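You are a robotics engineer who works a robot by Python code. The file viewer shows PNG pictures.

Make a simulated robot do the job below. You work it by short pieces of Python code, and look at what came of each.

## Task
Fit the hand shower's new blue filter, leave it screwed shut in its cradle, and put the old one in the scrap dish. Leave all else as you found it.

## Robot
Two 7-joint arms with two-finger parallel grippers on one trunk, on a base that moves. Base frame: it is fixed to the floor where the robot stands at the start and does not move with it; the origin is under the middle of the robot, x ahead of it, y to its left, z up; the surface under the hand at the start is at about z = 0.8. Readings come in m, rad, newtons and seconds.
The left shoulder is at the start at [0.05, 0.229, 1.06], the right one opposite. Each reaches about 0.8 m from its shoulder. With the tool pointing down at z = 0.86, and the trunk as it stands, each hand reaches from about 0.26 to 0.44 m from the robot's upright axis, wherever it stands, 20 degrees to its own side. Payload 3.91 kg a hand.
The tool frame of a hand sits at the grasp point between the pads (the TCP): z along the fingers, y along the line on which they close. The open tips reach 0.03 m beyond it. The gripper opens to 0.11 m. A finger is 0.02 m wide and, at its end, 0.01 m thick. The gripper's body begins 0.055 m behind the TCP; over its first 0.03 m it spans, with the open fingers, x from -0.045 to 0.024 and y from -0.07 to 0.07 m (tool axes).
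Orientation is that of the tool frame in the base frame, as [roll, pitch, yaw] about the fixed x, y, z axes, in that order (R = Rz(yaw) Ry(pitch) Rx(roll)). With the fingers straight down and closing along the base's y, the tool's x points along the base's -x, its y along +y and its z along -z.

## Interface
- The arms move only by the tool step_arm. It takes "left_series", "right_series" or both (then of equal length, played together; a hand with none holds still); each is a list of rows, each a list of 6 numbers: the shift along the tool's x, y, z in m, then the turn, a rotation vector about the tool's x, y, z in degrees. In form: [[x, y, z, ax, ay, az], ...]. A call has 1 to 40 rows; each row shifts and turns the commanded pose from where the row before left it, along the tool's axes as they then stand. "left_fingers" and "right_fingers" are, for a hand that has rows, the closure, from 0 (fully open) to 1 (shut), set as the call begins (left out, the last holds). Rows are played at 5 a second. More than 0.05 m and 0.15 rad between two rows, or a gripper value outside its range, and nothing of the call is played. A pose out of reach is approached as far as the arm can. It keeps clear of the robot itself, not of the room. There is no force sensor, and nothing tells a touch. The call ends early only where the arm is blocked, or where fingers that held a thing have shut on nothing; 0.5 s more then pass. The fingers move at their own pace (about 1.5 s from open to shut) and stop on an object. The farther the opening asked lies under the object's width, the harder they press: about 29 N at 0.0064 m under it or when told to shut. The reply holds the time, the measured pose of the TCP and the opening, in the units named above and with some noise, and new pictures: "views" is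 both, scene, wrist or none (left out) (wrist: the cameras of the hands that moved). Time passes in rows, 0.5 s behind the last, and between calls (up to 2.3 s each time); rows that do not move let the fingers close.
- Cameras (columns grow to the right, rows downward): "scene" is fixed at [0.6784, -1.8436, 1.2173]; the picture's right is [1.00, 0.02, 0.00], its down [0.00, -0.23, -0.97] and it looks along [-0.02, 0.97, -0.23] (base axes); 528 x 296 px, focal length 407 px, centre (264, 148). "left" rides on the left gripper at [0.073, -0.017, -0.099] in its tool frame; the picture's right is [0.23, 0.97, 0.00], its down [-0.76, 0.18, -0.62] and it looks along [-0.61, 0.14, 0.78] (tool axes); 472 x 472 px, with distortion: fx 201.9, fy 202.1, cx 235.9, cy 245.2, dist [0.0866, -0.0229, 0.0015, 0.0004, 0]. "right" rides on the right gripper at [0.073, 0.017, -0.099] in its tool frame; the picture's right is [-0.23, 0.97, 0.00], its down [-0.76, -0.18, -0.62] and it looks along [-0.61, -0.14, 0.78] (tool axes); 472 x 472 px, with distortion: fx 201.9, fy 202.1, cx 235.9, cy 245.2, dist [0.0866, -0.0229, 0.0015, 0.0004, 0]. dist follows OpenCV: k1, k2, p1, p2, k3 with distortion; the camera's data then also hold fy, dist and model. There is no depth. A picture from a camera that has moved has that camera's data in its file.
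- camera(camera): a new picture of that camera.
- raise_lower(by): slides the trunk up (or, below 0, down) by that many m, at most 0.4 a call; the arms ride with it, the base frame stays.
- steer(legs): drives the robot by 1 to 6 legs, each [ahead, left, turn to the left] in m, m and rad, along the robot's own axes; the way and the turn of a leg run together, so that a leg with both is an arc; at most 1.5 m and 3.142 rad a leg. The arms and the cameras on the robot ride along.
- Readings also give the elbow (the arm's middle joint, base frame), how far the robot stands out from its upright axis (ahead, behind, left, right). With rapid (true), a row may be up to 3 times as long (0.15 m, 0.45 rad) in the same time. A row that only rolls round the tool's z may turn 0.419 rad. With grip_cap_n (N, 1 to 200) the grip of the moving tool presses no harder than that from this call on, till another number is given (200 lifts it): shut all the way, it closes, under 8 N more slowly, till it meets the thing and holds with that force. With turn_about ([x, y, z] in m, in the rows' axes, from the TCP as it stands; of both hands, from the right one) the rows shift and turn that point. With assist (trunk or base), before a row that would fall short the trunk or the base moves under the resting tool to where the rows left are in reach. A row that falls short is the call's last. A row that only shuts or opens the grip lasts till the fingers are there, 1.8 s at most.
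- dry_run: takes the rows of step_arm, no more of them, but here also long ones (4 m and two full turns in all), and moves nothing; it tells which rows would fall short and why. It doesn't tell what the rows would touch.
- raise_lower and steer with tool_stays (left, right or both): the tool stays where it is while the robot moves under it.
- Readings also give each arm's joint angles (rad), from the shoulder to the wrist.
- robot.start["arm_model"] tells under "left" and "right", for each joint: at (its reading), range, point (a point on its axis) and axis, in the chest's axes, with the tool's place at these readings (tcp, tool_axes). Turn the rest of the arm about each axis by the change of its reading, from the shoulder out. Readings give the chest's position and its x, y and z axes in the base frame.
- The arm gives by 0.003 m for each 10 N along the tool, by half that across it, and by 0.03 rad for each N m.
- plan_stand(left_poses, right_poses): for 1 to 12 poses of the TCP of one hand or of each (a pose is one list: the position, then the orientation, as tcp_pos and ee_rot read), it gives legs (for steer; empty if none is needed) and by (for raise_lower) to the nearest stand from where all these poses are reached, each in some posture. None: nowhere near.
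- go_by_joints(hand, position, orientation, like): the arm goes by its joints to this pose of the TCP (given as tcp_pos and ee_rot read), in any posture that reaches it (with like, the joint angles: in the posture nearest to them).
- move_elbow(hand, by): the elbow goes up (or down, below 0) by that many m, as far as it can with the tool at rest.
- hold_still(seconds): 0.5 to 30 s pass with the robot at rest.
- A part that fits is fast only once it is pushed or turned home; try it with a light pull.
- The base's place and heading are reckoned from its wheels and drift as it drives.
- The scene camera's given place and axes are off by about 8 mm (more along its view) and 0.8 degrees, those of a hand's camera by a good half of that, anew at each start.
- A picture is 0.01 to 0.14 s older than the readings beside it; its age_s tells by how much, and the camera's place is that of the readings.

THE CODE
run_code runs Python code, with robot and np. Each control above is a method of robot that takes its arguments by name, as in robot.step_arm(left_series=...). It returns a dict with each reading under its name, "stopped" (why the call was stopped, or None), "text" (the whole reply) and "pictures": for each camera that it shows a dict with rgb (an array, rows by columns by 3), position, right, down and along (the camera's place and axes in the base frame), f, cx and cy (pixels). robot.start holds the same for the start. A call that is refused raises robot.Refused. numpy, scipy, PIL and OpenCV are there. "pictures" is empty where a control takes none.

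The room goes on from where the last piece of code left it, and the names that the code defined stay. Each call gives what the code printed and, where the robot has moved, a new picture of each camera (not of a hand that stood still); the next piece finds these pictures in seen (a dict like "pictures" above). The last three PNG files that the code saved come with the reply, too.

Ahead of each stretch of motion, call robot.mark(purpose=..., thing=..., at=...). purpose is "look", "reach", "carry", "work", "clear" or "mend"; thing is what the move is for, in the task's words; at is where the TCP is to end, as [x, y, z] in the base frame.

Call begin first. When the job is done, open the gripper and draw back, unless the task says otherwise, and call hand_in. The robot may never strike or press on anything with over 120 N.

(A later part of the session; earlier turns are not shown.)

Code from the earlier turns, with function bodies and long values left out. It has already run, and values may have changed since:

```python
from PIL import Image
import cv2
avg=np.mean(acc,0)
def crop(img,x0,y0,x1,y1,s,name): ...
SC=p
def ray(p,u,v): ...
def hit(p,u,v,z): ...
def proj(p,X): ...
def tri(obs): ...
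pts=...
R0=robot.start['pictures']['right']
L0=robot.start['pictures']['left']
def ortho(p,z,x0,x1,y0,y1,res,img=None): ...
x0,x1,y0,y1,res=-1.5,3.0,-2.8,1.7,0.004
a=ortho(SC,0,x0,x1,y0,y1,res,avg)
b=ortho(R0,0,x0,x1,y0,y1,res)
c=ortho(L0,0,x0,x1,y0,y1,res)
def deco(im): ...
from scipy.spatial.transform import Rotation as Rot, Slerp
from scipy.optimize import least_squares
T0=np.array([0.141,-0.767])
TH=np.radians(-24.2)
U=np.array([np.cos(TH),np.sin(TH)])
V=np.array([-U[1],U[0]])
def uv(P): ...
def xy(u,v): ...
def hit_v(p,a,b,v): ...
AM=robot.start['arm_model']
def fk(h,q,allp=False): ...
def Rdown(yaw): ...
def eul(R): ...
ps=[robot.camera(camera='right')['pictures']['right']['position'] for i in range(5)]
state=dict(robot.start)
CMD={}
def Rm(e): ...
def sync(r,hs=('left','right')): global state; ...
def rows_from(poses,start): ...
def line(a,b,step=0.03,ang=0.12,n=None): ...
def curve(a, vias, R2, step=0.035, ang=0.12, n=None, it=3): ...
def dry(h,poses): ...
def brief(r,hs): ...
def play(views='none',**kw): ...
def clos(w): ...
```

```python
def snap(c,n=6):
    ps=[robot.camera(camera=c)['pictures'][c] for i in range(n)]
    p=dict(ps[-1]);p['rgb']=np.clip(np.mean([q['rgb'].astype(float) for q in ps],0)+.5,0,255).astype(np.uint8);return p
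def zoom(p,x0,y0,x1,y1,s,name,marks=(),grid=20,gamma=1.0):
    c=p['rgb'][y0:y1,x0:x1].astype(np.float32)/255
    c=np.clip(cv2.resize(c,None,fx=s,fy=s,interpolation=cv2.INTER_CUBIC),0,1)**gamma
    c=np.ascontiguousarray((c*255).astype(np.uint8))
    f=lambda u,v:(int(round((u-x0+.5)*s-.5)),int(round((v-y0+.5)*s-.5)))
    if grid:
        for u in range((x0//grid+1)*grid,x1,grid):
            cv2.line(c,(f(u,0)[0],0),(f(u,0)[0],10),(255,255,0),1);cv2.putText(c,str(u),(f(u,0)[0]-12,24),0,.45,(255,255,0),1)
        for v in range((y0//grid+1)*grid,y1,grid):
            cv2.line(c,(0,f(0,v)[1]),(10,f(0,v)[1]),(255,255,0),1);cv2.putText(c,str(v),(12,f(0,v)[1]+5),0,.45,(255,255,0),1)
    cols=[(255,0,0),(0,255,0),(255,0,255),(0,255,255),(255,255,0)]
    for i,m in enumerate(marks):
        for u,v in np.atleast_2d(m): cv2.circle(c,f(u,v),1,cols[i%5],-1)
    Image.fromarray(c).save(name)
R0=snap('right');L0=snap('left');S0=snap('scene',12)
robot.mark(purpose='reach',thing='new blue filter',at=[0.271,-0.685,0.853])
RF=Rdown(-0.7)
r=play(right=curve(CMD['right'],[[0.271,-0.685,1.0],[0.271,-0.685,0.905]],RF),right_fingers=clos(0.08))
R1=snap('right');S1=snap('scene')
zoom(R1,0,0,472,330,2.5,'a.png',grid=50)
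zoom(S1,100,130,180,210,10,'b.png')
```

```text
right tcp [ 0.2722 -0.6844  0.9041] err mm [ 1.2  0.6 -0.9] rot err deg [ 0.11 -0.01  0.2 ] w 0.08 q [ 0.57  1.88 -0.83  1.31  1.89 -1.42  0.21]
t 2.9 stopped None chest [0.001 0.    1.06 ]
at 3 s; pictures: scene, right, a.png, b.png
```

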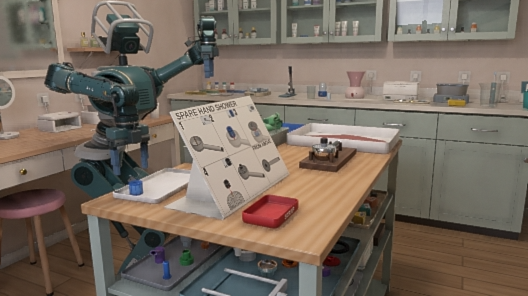

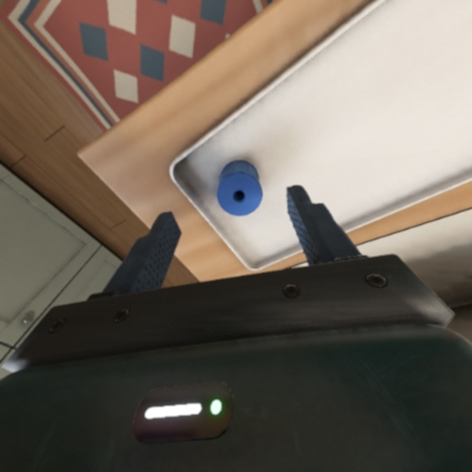

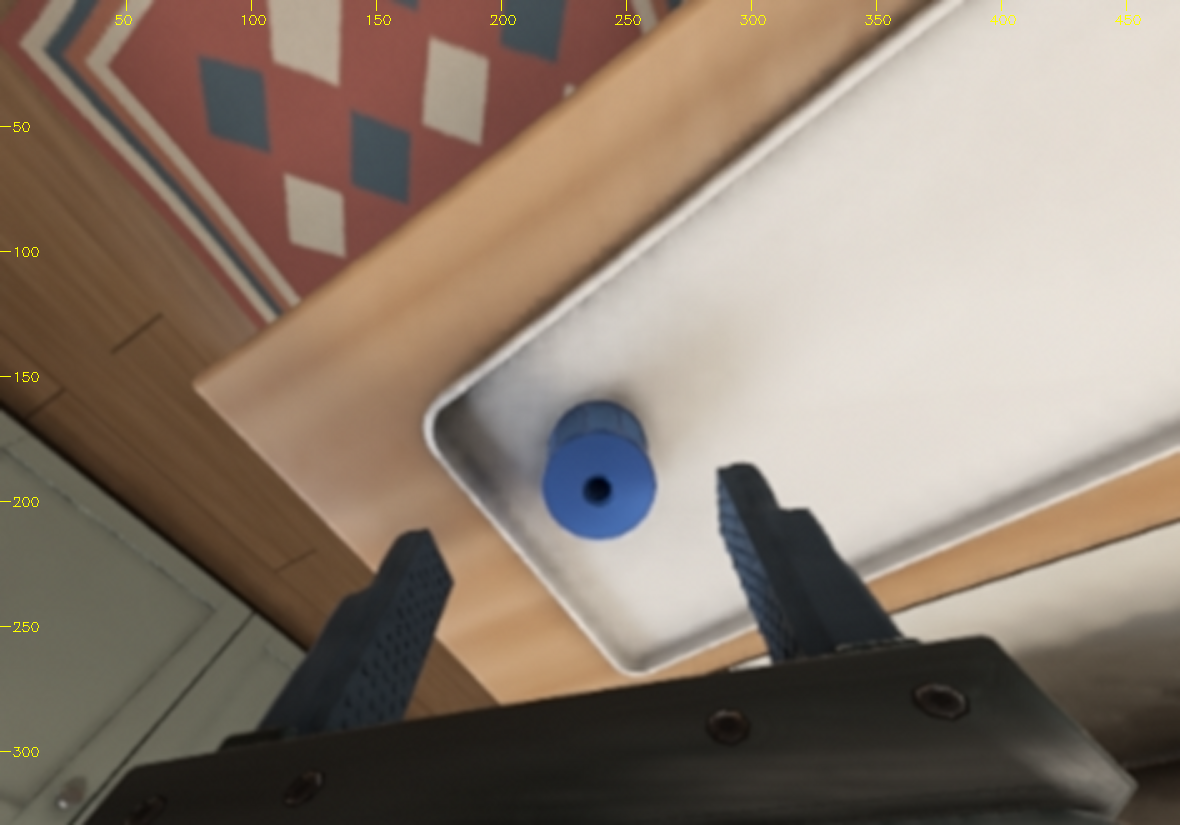

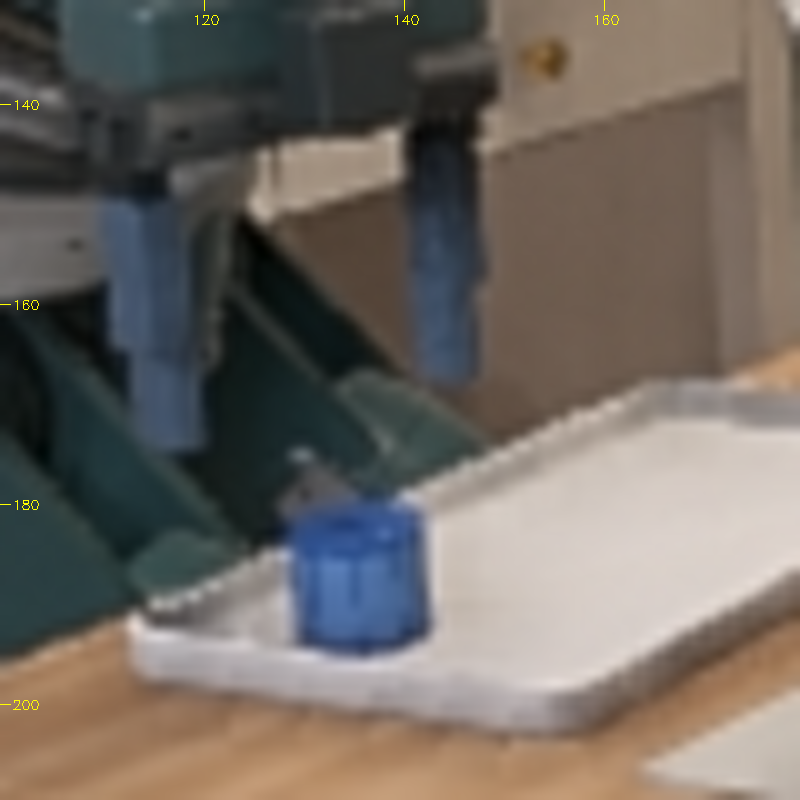

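```python
# nominal camera in the tool frame
def cam_in_tool(p,P,R): return R.T@(np.array(p['position'])-P), R.T@np.array([p['right'],p['down'],p['along']]).T
NOM={}
for h in('left','right'):
    NOM[h]=cam_in_tool(robot.start['pictures'][h],np.array(robot.start[h+'_tcp_pos']),Rm(robot.start[h+'_ee_rot']));print(NOM[h])
print(cam_in_tool(R1,np.array(r['right_tcp_pos']),Rm(r['right_ee_rot'])))
print(r['right_tcp_pos'],r['right_ee_rot'],r['right_joint angles'],r['robot x, y, heading'],r['chest position'])
def toolcam(p,c):
    q=dict(p);q['position']=c[0];q['right'],q['down'],q['along']=c[1].T;return q
def tipm(w): return np.array([[sx*.01,sy*w/2,.03] for sy in(-1,1) for sx in(1,-1)])
print(proj(toolcam(R1,NOM['right']),tipm(.08)));print(proj(toolcam(R0,NOM['right']),tipm(.11)))
zoom(R1,140,150,330,260,7,'a.png',marks=[proj(toolcam(R1,NOM['right']),tipm(.08))],grid=10,gamma=.7)
zoom(R0,120,160,350,260,6,'b.png',marks=[proj(toolcam(R0,NOM['right']),tipm(.11))],grid=10,gamma=.7)
zoom(R0,20,75,120,205,8,'c.png',grid=10)
print(tri([(R0,73.3,135.2),(R1,238.4,195.4)]))
```

```text
(array([ 0.0735, -0.0188, -0.0996]), array([[ 0.2277, -0.761 , -0.6077],
       [ 0.9738,  0.1777,  0.1423],
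       [-0.0004, -0.6241,  0.7814]]))
(array([ 0.0751,  0.0159, -0.0985]), array([[-0.2279, -0.76  , -0.6086],
       [ 0.9737, -0.1782, -0.1419],
       [-0.0007, -0.6251,  0.7806]]))
(array([ 0.0729,  0.0159, -0.1001]), array([[-0.2285, -0.7619, -0.6061],
       [ 0.9736, -0.1789, -0.1421],
       [-0.0002, -0.6225,  0.7827]]))
[0.2722, -0.6844, 0.9041] [3.14, -0.001, 2.445] [0.572, 1.881, -0.833, 1.312, 1.887, -1.415, 0.211] [-0.0004, 0.0036, -0.001] [0.0008, 0.0004, 1.0605]
[[181.357  216.4604]
 [191.435  237.9901]
 [293.0993 192.5963]
 [294.4895 217.8773]]
[[162.0182 220.4062]
 [173.5362 241.4295]
 [316.7605 187.3264]
 [316.121  213.5937]]
(array([ 0.2735, -0.684 ,  0.8422]), [array([ 0. , -0.4]), array([0.2, 0.6])])
at 3 s; pictures: a.png, b.png, c.png
```

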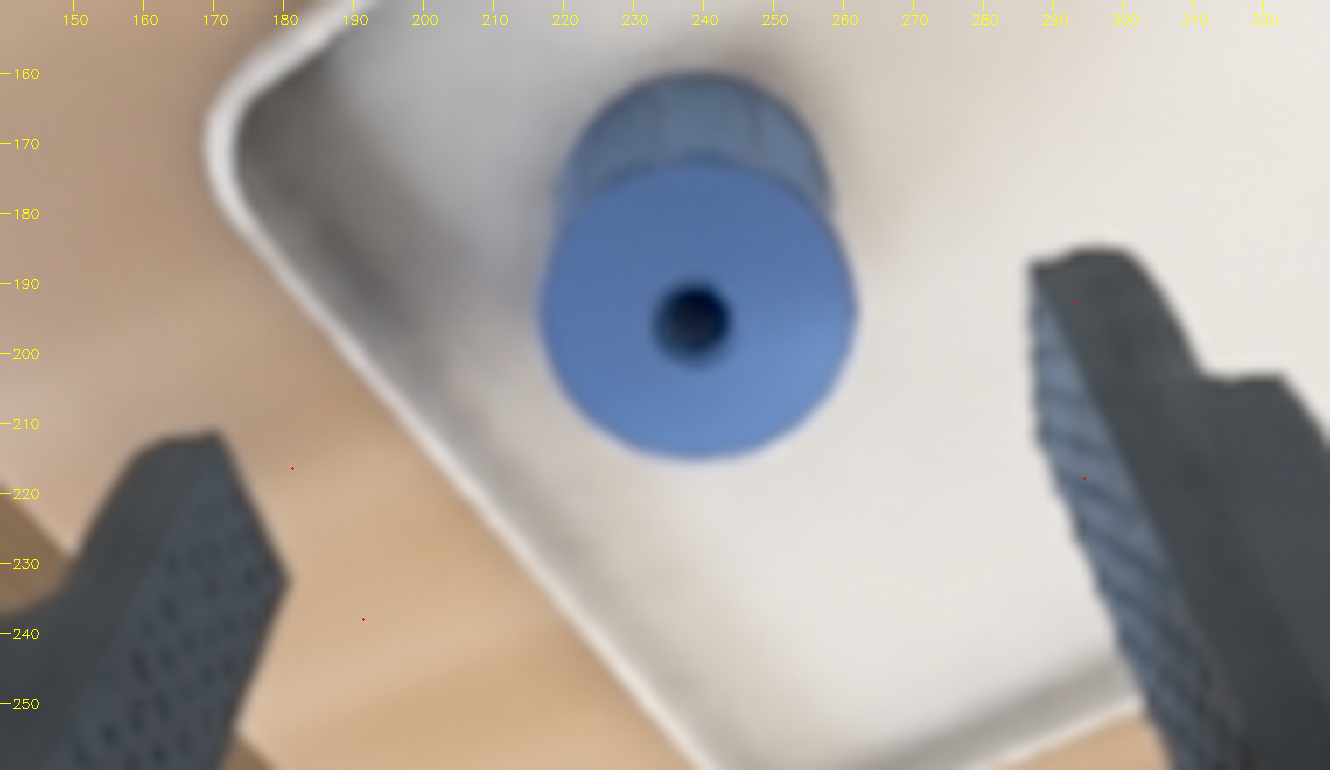

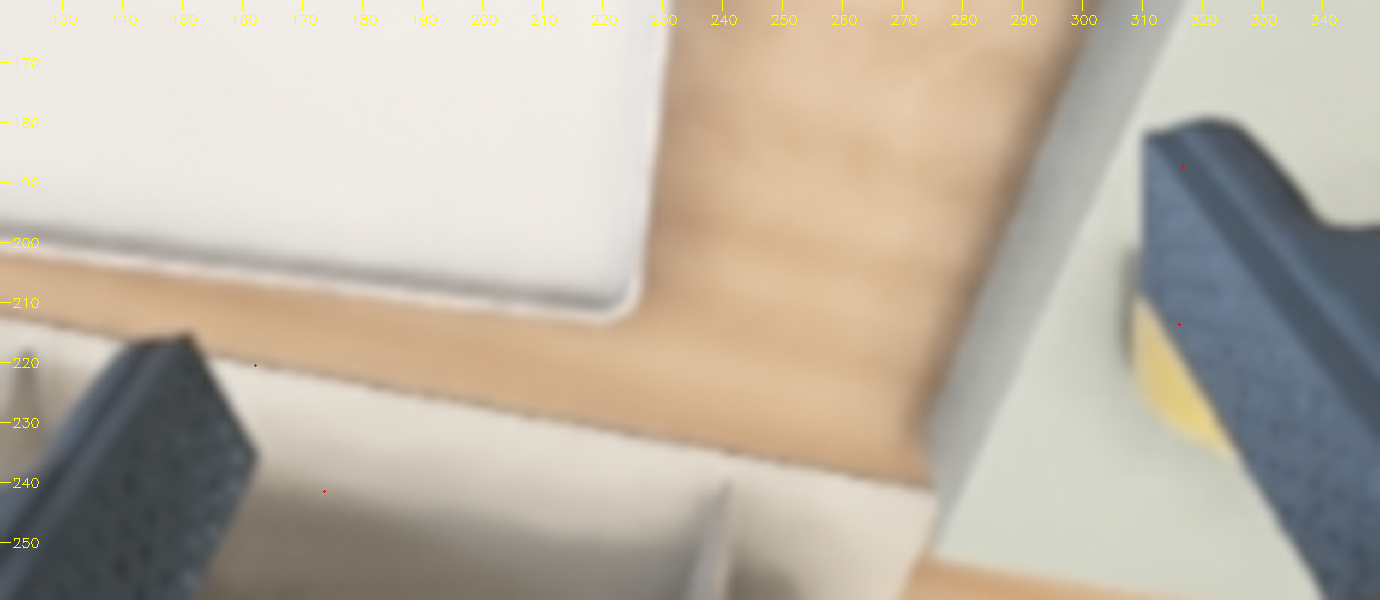

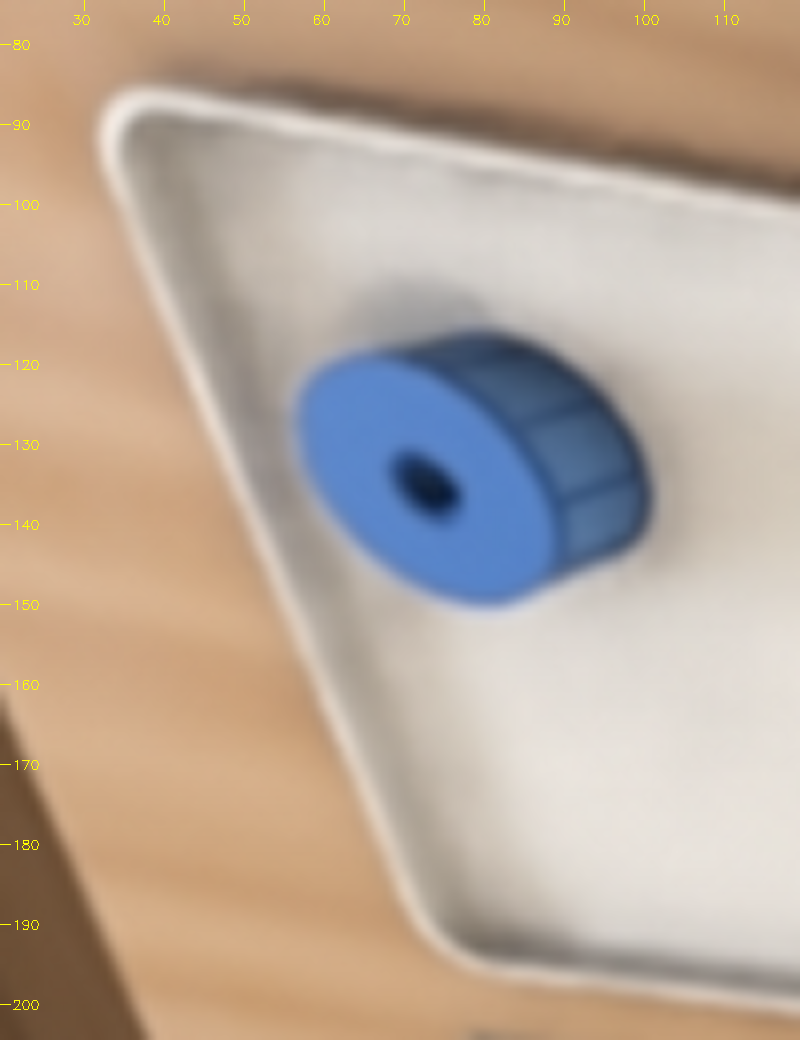

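```python
def ortho_n(M):
    u,s,vt=np.linalg.svd(M);return u@vt
NOM={'left':(np.array([0.073,-0.017,-0.099]),ortho_n(np.array([[0.228,0.9737,0],[-0.761,0.178,-0.624],[-0.6075,0.1422,0.7815]]).T)),
     'right':(np.array([0.073,0.017,-0.099]),ortho_n(np.array([[-0.228,0.9737,0],[-0.761,-0.178,-0.624],[-0.6075,-0.1422,0.7815]]).T))}
def campar(h,x): return NOM[h][0]+x[:3],Rot.from_rotvec(x[3:6]).as_matrix()@NOM[h][1]
TIPS={'right':[(0.08,[(170.6,211.0),(181.0,232.6),(286.4,186.8),(287.5,212)]),(0.11,[(151.0,214.8),(162.5,236),(310.0,181.7),(309.7,208)])]}
def tipres(h,x):
    c=toolcam(R0,campar(h,x))
    return np.concatenate([(proj(c,tipm(w))-np.array(o)).ravel()/0.5 for w,o in TIPS[h]]+[x[:3]/.004,x[3:6]/np.radians(.35)])
s=least_squares(lambda x:tipres('right',x),np.zeros(6));print(s.x[:3],np.degrees(s.x[3:]),s.fun)
CAL={'right':campar('right',s.x)}
def wcam(p,h,pose,cal=None):
    c=cal or CAL[h];P,R=pose;return toolcam(p,(P+R@c[0],R@c[1]))
def pose_from_pic(p,h):
    Rc=np.array([p['right'],p['down'],p['along']]).T;R=ortho_n(Rc)@NOM[h][1].T;return np.array(p['position'])-R@NOM[h][0],R
for p_ in(R0,R1): P,R=pose_from_pic(p_,'right');print(P,eul(R))
c0=wcam(R0,'right',(np.array([0.3360,-0.4598,1.0785]),Rdown(0)));c1=wcam(R1,'right',(np.array([0.2715,-0.685,0.9048]),RF))
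X,e=tri([(c0,72.8,135.2),(c1,238.4,195.6)]);print(X,e)
def circ(c,r,n=48,R=np.eye(3)): 
    t=np.linspace(0,2*np.pi,n,endpoint=False);return np.array(c)+(np.stack([np.cos(t),np.sin(t),0*t],1)*r)@R.T
zoom(R1,200,150,280,230,10,'a.png',marks=[proj(c1,circ(X,.0195)),proj(c1,circ(X-[0,0,.034],.0195)),proj(c1,circ(X,.005))],grid=10)
zoom(R0,45,100,115,170,10,'b.png',marks=[proj(c0,circ(X,.0195)),proj(c0,circ(X-[0,0,.034],.0195))],grid=10)
print('corner',hit(c1,77,153.5,.8))
print('floor',[uv(hit(c1,a,b,0)) for a,b in((1,163),(60,210),(120,258))])
Image.fromarray(deco(ortho(c1,0,x0,x1,y0,y1,res))).save('c.png')
```

```text
[-0.0039  0.003   0.0023] [-0.0257 -0.2949 -0.5183] [-0.0562 -1.1939  1.4267  1.1175 -1.2686 -1.0703  0.0498  1.7694 -1.0249
 -0.8397  1.4134  1.2383  0.0421 -1.602  -0.1637  1.098  -0.9849  0.7514
  0.5775 -0.0735 -0.8426 -1.4808]
[ 0.3346 -0.4609  1.0783] [ 3.1407  0.0005 -3.1411]
[ 0.2715 -0.6852  0.9051] [ 3.1394 -0.0027  2.4445]
[ 0.2829 -0.6884  0.8294] [array([ 0.1, -0.4]), array([0.2, 0.6])]
corner [ 0.1511 -0.7563  0.8   ]
floor [array([-0.1989, -0.9243]), array([ 0.0705, -0.9276]), array([ 0.4652, -0.934 ])]
at 3 s; pictures: a.png, b.png, c.png
```

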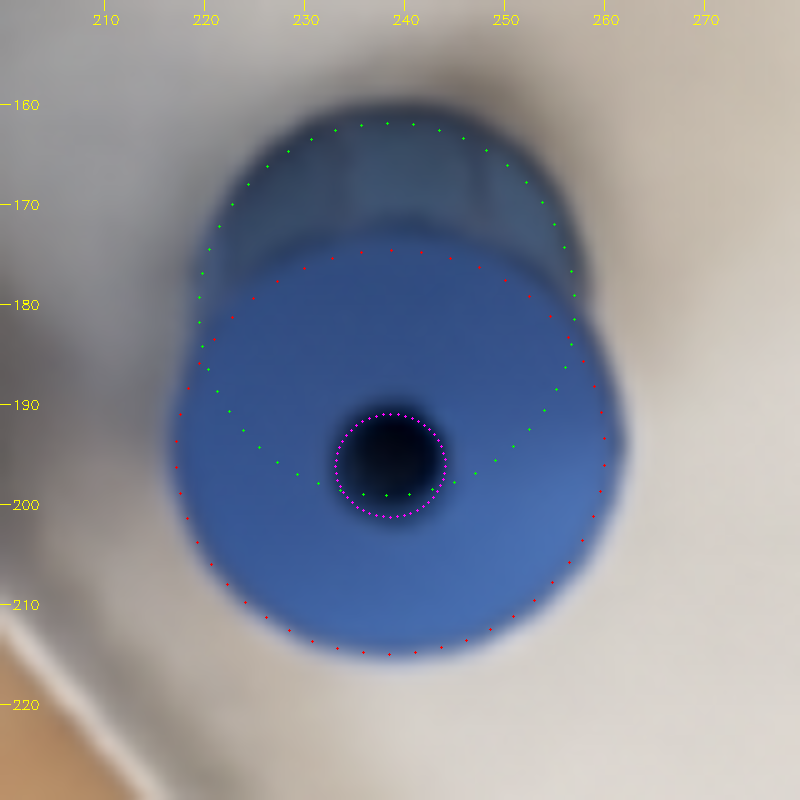

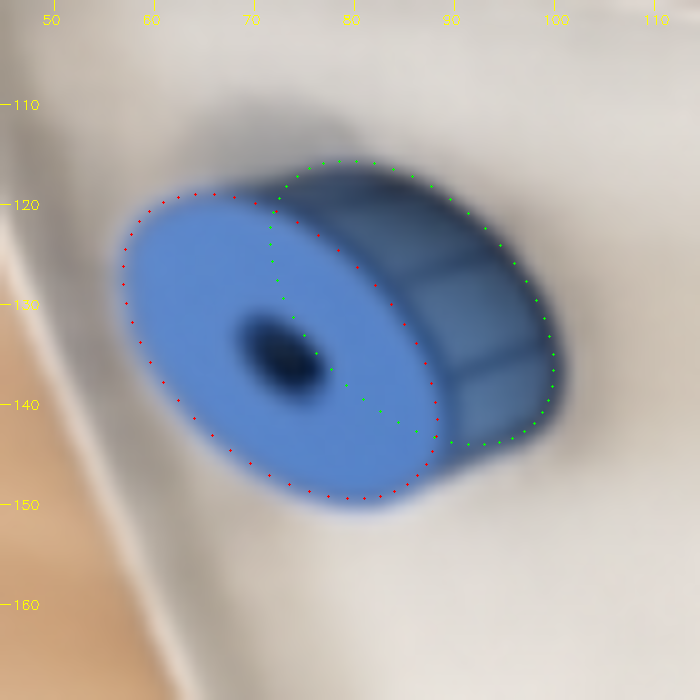

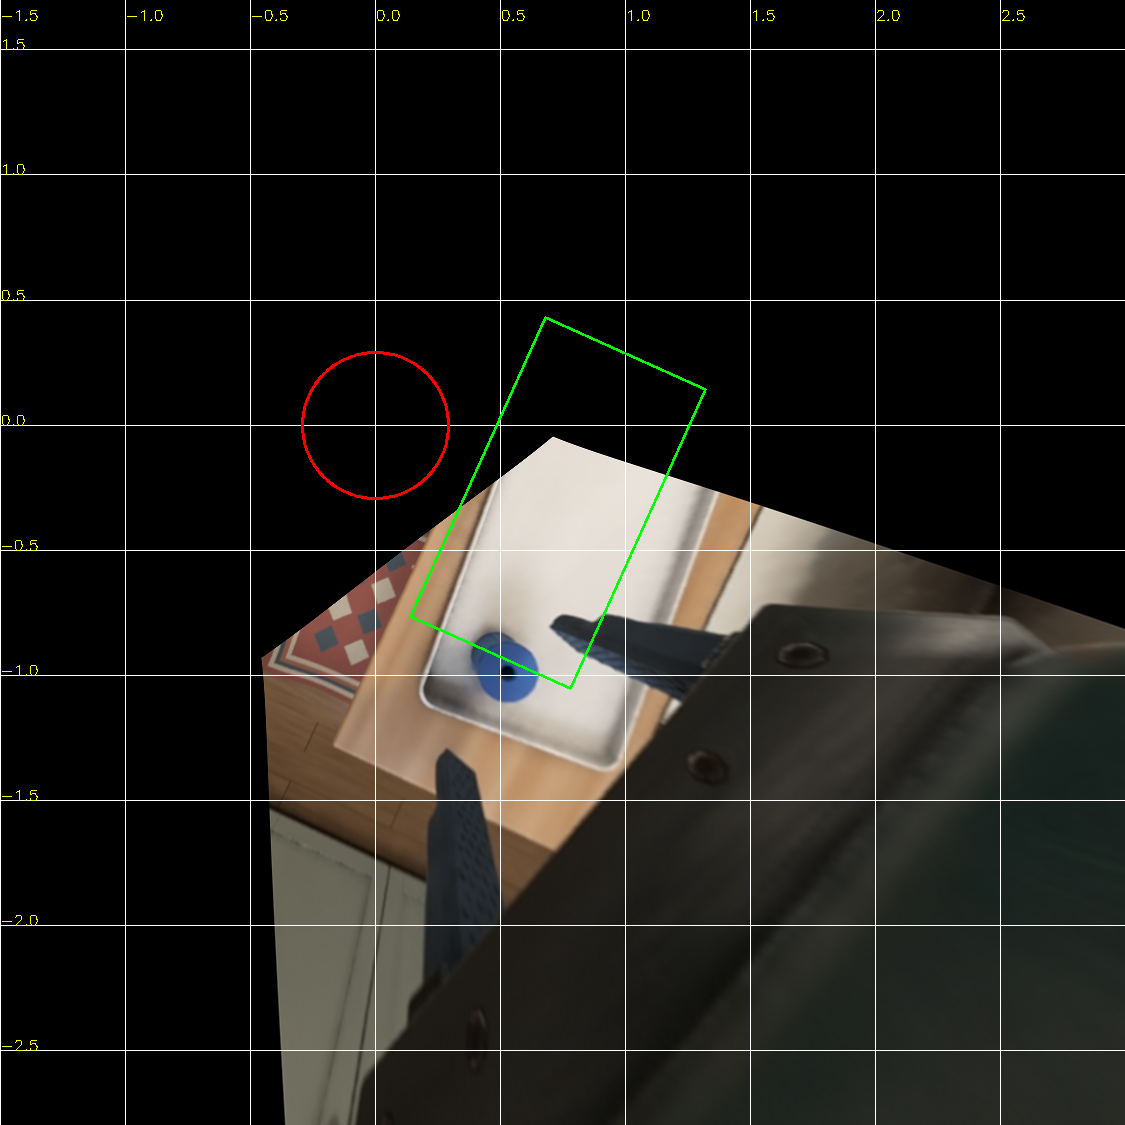

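```python
zoom(R0,30,0,270,110,6,'a.png',grid=10)
zoom(R1,0,0,240,170,6,'b.png',grid=10)
def tipc(w): return np.array([[0,sy*(w/2+.005),.03] for sy in(-1,1)])
mk=[proj(SC,np.array([0.336,-0.4598,1.0785])+tipc(.11)@Rdown(0).T),proj(SC,np.array([0.4143,-0.0422,1.136])+tipc(.11)@Rdown(0).T)]
print(mk,proj(SC,np.array([0.2715,-0.685,0.9048])+tipc(.08)@RF.T))
zoom(S0,150,55,225,115,14,'c.png',marks=mk,grid=5)
```

```text
[array([[167.6489, 106.419 ],
       [176.0758, 102.1648]]), array([[209.9266,  80.516 ],
       [213.8795,  78.8096]])] [[121.5862 174.6856]
 [148.4686 168.2832]]
at 3 s; pictures: a.png, b.png, c.png
```

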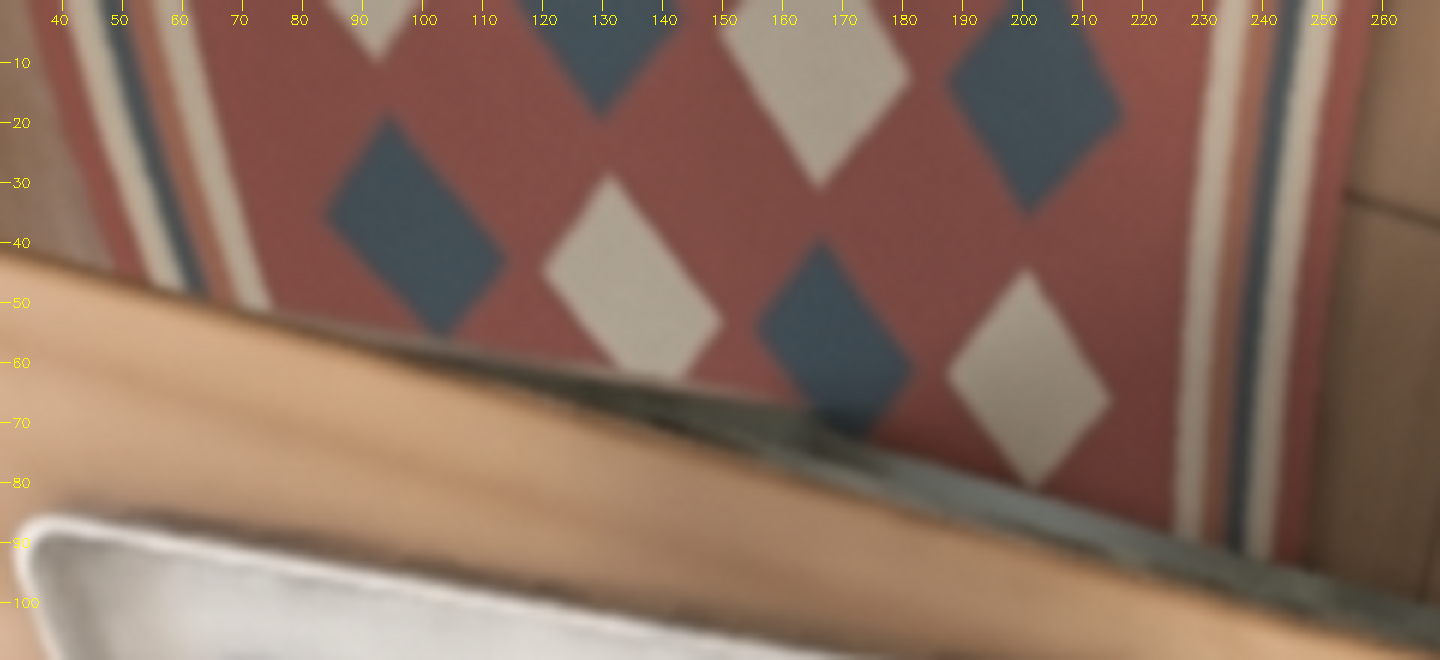

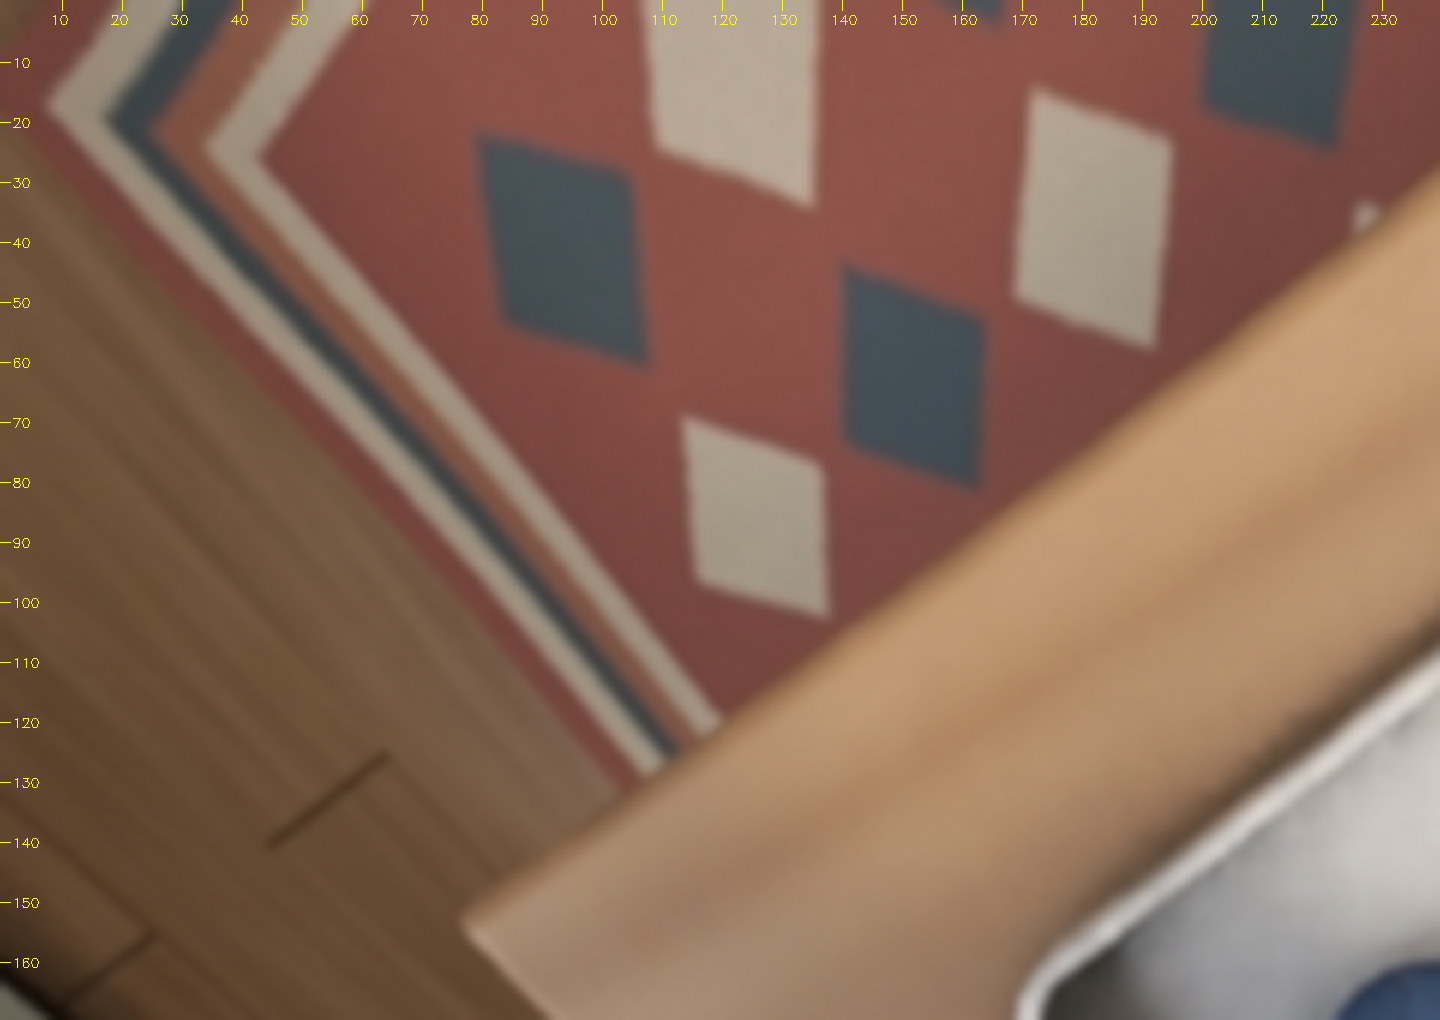

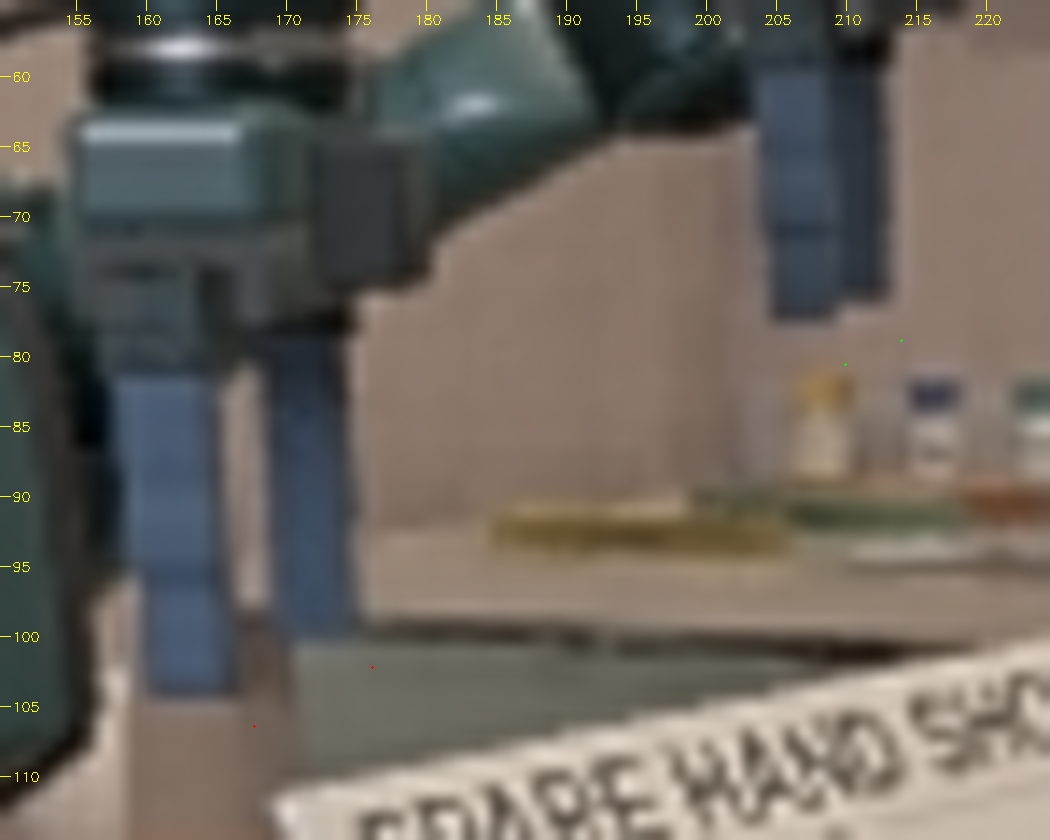

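```python
SCN=(np.array(SC['position']),ortho_n(np.array([SC['right'],SC['down'],SC['along']]).T))
def scam(x): return toolcam(SC,(SCN[0]+x[:3],Rot.from_rotvec(x[3:6]).as_matrix()@SCN[1]))
rug=[((92.5,10.5),(138,103)),((129.8,20.3),(163.2,81.5)),((143.8,3),(164,53)),((166,31.8),(192,58)),((149,3.5),(168.5,49.3)),((181.8,12.2),(195.2,23.2)),((201,36.5),(222.3,25.3)),((187,13.5),(199.5,17.5)),((200.5,44),(226,32.7))]
P0=(np.array([0.3357,-0.4600,1.0785]),Rdown(0));P1=(np.array([0.2715,-0.6849,0.9047]),Rdown(-0.697))
def pert(pose,x): return pose[0]+x[:3],Rot.from_rotvec(x[3:6]).as_matrix()@pose[1]
def tipm2(w,hw,dz=0): return np.array([[sx*hw,sy*w/2,.03+dz] for sy in(-1,1) for sx in(1,-1)])
def bres(x,show=False):
    cr=campar('right',x[:6]);sc=scam(x[6:12]);p0=pert(P0,x[12:18]);p1=pert(P1,x[18:24]);hw,dz,zt=x[24:27];F=x[27:30];C=np.r_[x[30:32],zt];K=np.r_[x[32:34],zt+.002]
    c0=wcam(R0,'right',p0,cr);c1=wcam(R1,'right',p1,cr);ct=toolcam(R0,cr)
    o={}
    o['tips']=np.concatenate([(proj(ct,tipm2(w,hw,dz))-np.array(ob)).ravel()/0.4 for w,ob in TIPS['right']])
    o['rug']=np.concatenate([(proj(c1,hit(c0,*a,0.003))[0]-b)/.6 for a,b in rug])
    o['st']=np.concatenate([(proj(sc,p0[0]+(tipc(.11)+[0,0,dz])@p0[1].T)-[(163.2,104.4),(172.0,100.4)]).ravel(),(proj(sc,np.array([0.4143,-0.0422,1.136])+(tipc(.11)+[0,0,dz])@Rdown(0).T)-[(207,77.5),(210.7,76.2)]).ravel(),(proj(sc,p1[0]+(tipc(.08)+[0,0,dz])@p1[1].T)-[(116.5,174.0),(144.3,167.6)]).ravel()])/.5
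    o['F']=np.concatenate([proj(c0,F)[0]-(72.8,135.2),proj(c1,F)[0]-(238.5,195.6),proj(sc,F)[0]-(135.2,181.9)])/.35
    o['C']=np.concatenate([proj(c1,C)[0]-(76.5,154),proj(sc,C)[0]-(81.2,203.8),proj(c0,K)[0]-(78.3,205),proj(sc,K)[0]-(164,206.6)])/.7
    o['prior']=np.concatenate([x[:3]/.004,x[3:6]/np.radians(.4),x[6:9]/[.008,.015,.008],x[9:12]/np.radians(.8),x[12:15]/.0006,x[15:18]/.001,x[18:21]/.0006,x[21:24]/.002,[(hw-.01)/.001,dz/.001,(zt-.8)/.02]])
    if show:
        for k in o: print(k,np.round(o[k],1))
    return np.concatenate(list(o.values()))
xi=np.r_[np.zeros(24),.01,0,.8,.275,-.686,.835,.145,-.76,.385,-.79]
s=least_squares(bres,xi,x_scale=.001);bres(s.x,True);sd=np.sqrt(np.diag(np.linalg.inv(s.jac.T@s.jac)))
print(s.x[:3],np.degrees(s.x[3:6]),s.x[6:9],np.degrees(s.x[9:12]));print(s.x[24:]);print(sd[24:])
XR=s.x[:6].copy();CAL['right']=campar('right',XR);SCC=scam(s.x[6:12]);XS=s.x[6:12].copy();FIL=s.x[27:30].copy()
```

```text
tips [ 0.4 -0.1  0.6 -0.2 -1.5  0.3  0.1  0.4 -0.6  0.3  0.4 -0.   0.2 -0.3
  0.3 -0.5]
rug [-0.1  0.4 -0.1  0.3  0.5  0.   0.4  1.  -1.  -1.4 -0.  -1.3  0.3 -0.4
  0.6  0.6 -0.6  1.2]
st [ 0.2 -0.1  0.1 -0.8 -0.6  0.8  0.1 -0.1  1.1 -0.1  0.2 -0.7]
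F [-0.4 -0.1  0.6  0.  -0.9  0.6]
C [-0.2  0.1  0.6 -0.3  0.3  0.1 -0.5  0.6]
prior [-1.4  0.9  0.4  0.4  0.8 -1.1  0.4  1.1 -0.2 -0.5  0.3 -0.3 -0.5 -0.3
 -0.1 -0.1  0.3  0.   0.4  0.3 -0.1 -0.2 -0.2 -0.2 -0.6 -0.1 -0. ]
[-0.0055  0.0035  0.0018] [ 0.1511  0.3081 -0.4463] [ 0.0032  0.0169 -0.0019] [-0.3705  0.2395 -0.264 ]
[ 0.0094 -0.0001  0.7994  0.2799 -0.6841  0.8387  0.1501 -0.7577  0.3897
 -0.7876]
[0.0001 0.001  0.0019 0.0007 0.0008 0.0016 0.0011 0.0014 0.0015 0.0021]
at 3 s; pictures: none, as the robot has not moved
```

```python
G=np.array([0.2797,-0.6841,0.8525])
robot.mark(purpose='reach',thing='new blue filter',at=list(map(float,G)))
r=play(right=curve(CMD['right'],[G+[0,0,.025],G],RF,n=4))
R2=snap('right')
ct=toolcam(R2,CAL['right'])
print(pose_from_pic(R2,'right')[0])
zoom(R2,160,160,320,270,7,'a.png',marks=[proj(ct,circ([0,0,.0138],.0195)),proj(ct,circ([0,0,.0138+.034],.0195)),proj(ct,circ([0,0,.0138],.005))],grid=10,gamma=.7)
```

```text
right tcp [ 0.2803 -0.683   0.8531] err mm [0.6 1.1 0.6] rot err deg [ 0.11 -0.01  0.2 ] w 0.08 q [ 0.55  1.81 -0.91  1.3   1.87 -1.3   0.22]
t 4.1 stopped None chest [0.001 0.    1.06 ]
[ 0.2793 -0.6828  0.8538]
at 4 s; pictures: scene, right, a.png
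```

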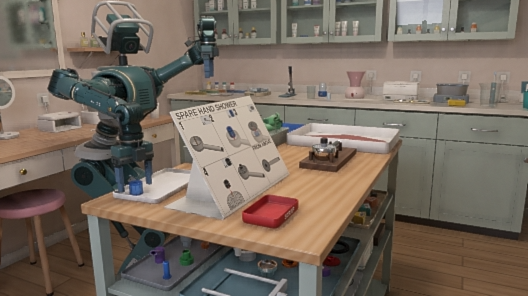

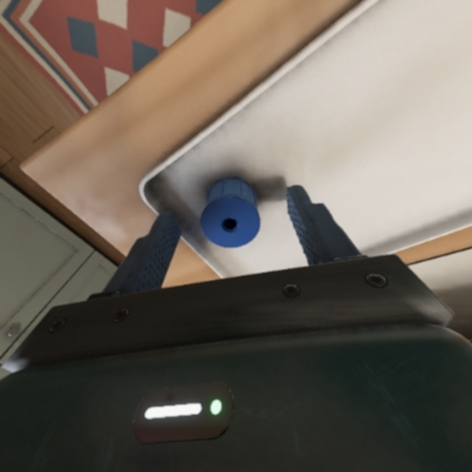

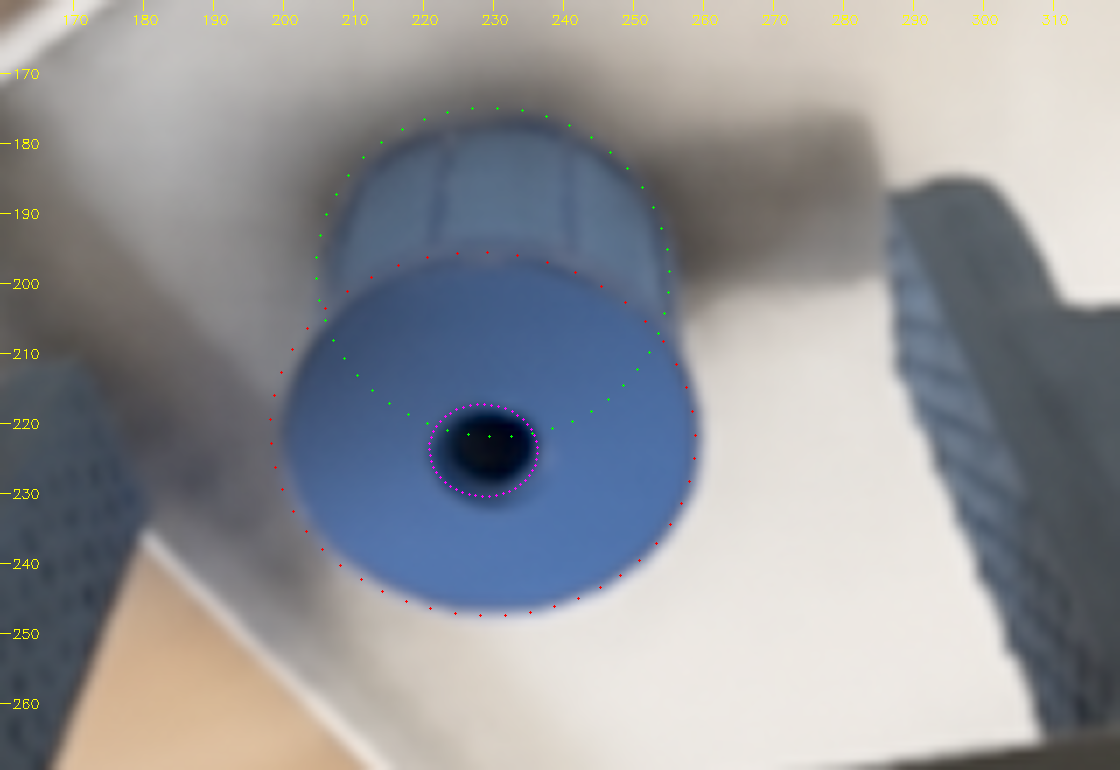

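```python
r=play(right=[CMD['right']],right_fingers=1.0,grip_cap_n=20)
R3=snap('right')
if r['right_grip_width']>0.03:
    robot.mark(purpose='carry',thing='new blue filter',at=[0.35,-0.38,1.13])
    r=play(right=curve(CMD['right'],[G+[0,0,.12],[0.35,-0.38,1.13]],Rdown(-0.2)))
R4=snap('right')
mk=[proj(ct,circ([0,0,.0138],.019)),proj(ct,circ([0,0,.0138+.032],.019)),proj(ct,circ([0,0,.0138],.005))]
zoom(R3,160,160,320,270,7,'a.png',marks=mk,grid=10,gamma=.7)
zoom(R4,160,160,320,270,7,'b.png',marks=mk,grid=10,gamma=.7)
for k,(u_,v_,z) in pts.items(): print(k,hit(SCC,u_-.33,v_-.33,z),uv(hit(SCC,u_-.33,v_-.33,z)))
print(r['text'])
```

```text
right tcp [ 0.2802 -0.683   0.8531] err mm [0.5 1.1 0.6] rot err deg [ 0.11 -0.01  0.2 ] w 0.0386 q [ 0.55  1.81 -0.91  1.3   1.87 -1.3   0.22]
t 6.2 stopped None chest [0.001 0.    1.06 ]
right tcp [ 0.3489 -0.3797  1.1284] err mm [-1.1  0.3 -1.6] rot err deg [ 0.18  0.14 -0.26] w 0.0386 q [ 0.02  2.27  0.3   1.74  2.33 -1.71  0.53]
t 10.1 stopped None chest [-0.    0.    1.06]
table near-left [ 0.1535 -0.7648  0.8   ] [0.0105 0.0071]
table near-right [ 0.7854 -1.0534  0.8   ] [0.7052 0.0029]
table far-right [1.3069 0.0815 0.8   ] [0.7157 1.2518]
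card front-near [ 0.5585 -0.8584  0.8   ] [0.4182 0.0878]
card front-far [ 0.7439 -0.4681  0.8   ] [0.4274 0.5198]
card back [ 0.3923 -0.7838  0.8   ] [0.2361 0.0878]
dish1 [ 0.6111 -0.879   0.8   ] [0.4747 0.0906]
dish2 [ 0.6925 -0.9179  0.8   ] [0.5649 0.0884]
dish3 [ 0.755  -0.7966  0.8   ] [0.5722 0.2247]
cradle1 [ 0.7862 -0.3931  0.8   ] [0.4352 0.6055]
cradle2 [ 0.9146 -0.4438  0.8   ] [0.5731 0.6119]
cradle3 [ 1.038  -0.1787  0.8   ] [0.577  0.9043]
filter [ 0.2769 -0.6771  0.8   ] [0.0871 0.1377]
tray1 [ 0.2225 -0.7142  0.8   ] [0.0527 0.0815]
tray2 [ 0.3603 -0.7537  0.8   ] [0.1945 0.102 ]
wtray [ 0.7576 -0.0095  0.8   ] [0.2519 0.9437]
wtray2 [ 1.169  -0.1846  0.8   ] [0.6989 0.9526]
clock: 10.1
left_tcp_pos: [0.4143, -0.0423, 1.1351]
left_ee_rot: [3.141, -0.001, 3.141]
left_grip_width: 0.1101
left_joint angles: [2.026, 0.024, -1.3, 1.199, -1.216, 1.974, -1.829]
left_elbow: [0.3268, 0.2155, 1.2035]
right_tcp_pos: [0.3489, -0.3797, 1.1284]
right_ee_rot: [3.139, -0.003, 2.937]
right_grip_width: 0.0386
right_joint angles: [0.021, 2.269, 0.305, 1.744, 2.327, -1.709, 0.534]
right_elbow: [0.0619, -0.4624, 1.2658]
right joints allow a turn about the tool's z of: [2.618, -3.665]
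trunk travel left (down, up): [-0.28, 0.223]
robot x, y, heading: [-0.0004, 0.0036, -0.001]
stands out: [0.459, 0.295, 0.295, 0.534]
chest position: [-0.0, 0.0001, 1.0595]
chest axes: [[1.0, 0.0, 0.0], [0.0, 1.0, 0.0001], [0.0, -0.0001, 1.0]]
at 10 s; pictures: scene, right, a.png, b.png
```

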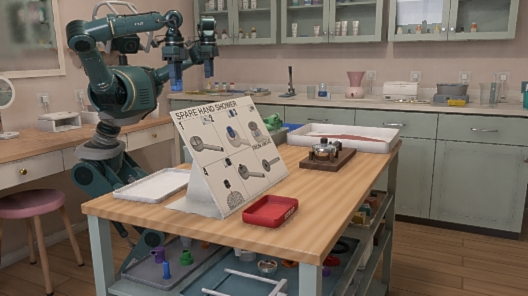

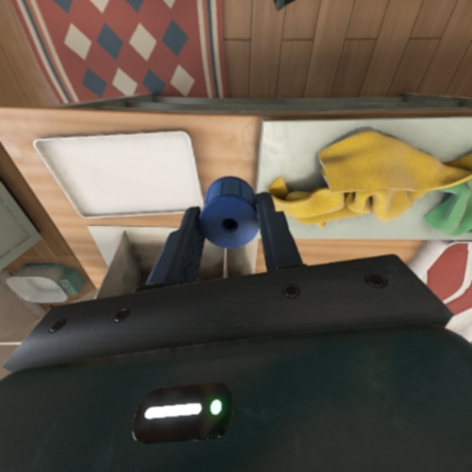

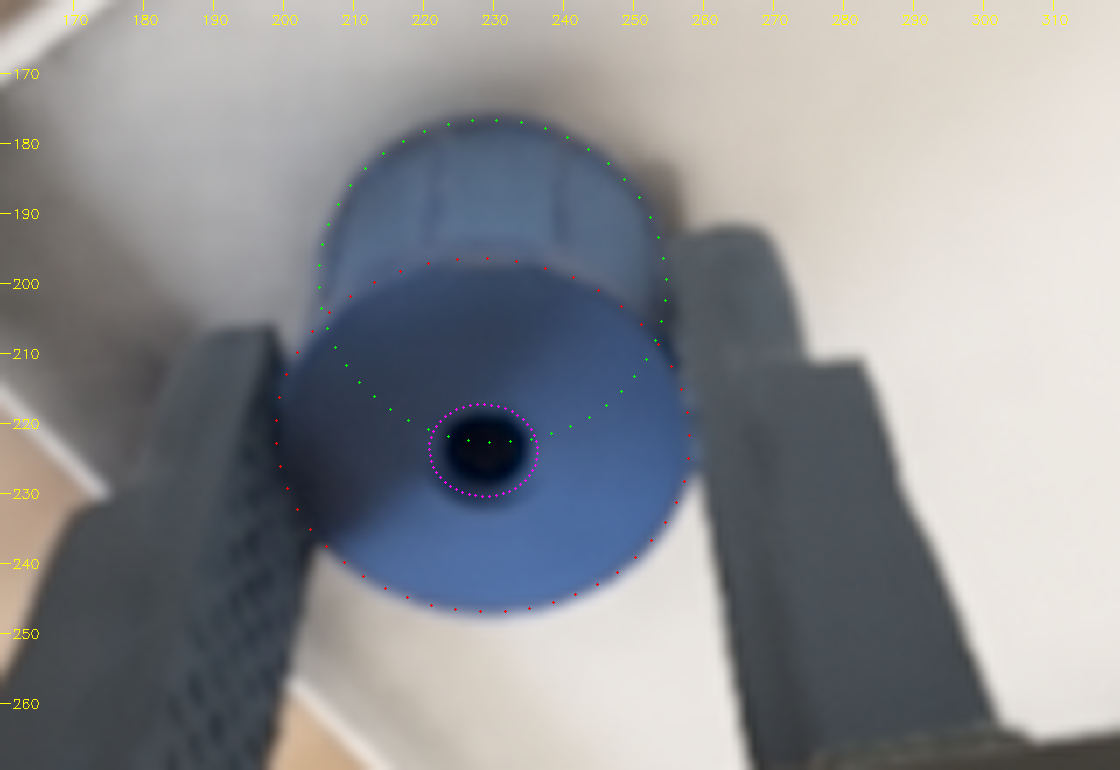

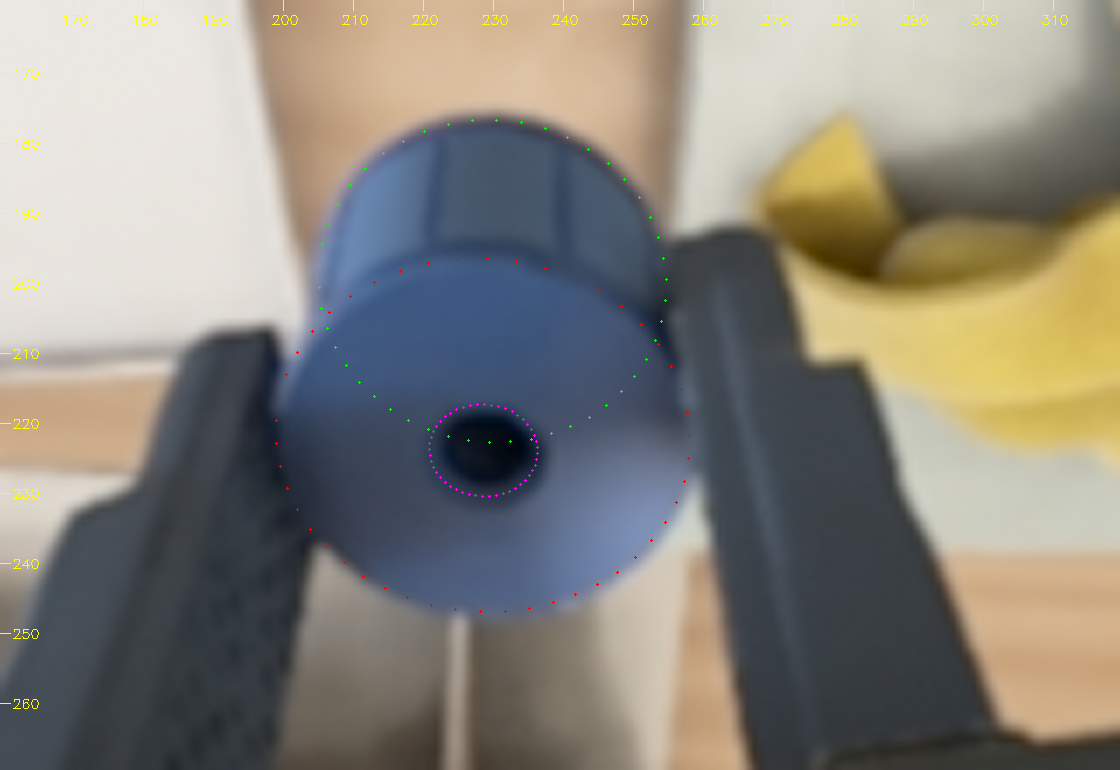

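```python
T0=np.array([0.1515,-0.761]);TH=np.radians(-24.7)
U=np.array([np.cos(TH),np.sin(TH)]);V=np.array([-U[1],U[0]])
c4=wcam(R4,'right',pose_from_pic(R4,'right'));c0=wcam(R0,'right',P0);c1=wcam(R1,'right',P1)
zoom(R4,0,160,130,380,5,'a.png',grid=10,gamma=.7)
zoom(R0,0,180,100,340,6,'b.png',grid=10,gamma=.7)
Image.fromarray(deco(ortho(c4,0,x0,x1,y0,y1,res))).save('c.png')
print('floor',[uv(hit(c1,a,b,0)) for a,b in((1,163),(60,210),(120,258))])
print('floor',[uv(hit(c4,a,b,0)) for a,b in((1,179),(42,237),(55,264),(84,280))])
print('stool',[uv(hit(SCC,a/5,60+b/5,0)) for a,b in((250,1175),(405,1028),(165,1018))])
print('robot',uv([0,0]))
```

```text
floor [array([-0.2061, -0.9398]), array([ 0.064 , -0.9371]), array([ 0.4569, -0.9347])]
floor [array([ 0.4318, -0.9325]), array([ 0.8468, -0.94  ]), array([ 1.1094, -0.9883]), array([ 1.2964, -0.8531])]
stool [array([-0.8711,  0.4512]), array([-0.9703,  0.7295]), array([-1.2468,  0.6252])]
robot [-0.4556  0.6281]
at 10 s; pictures: a.png, b.png, c.png
```

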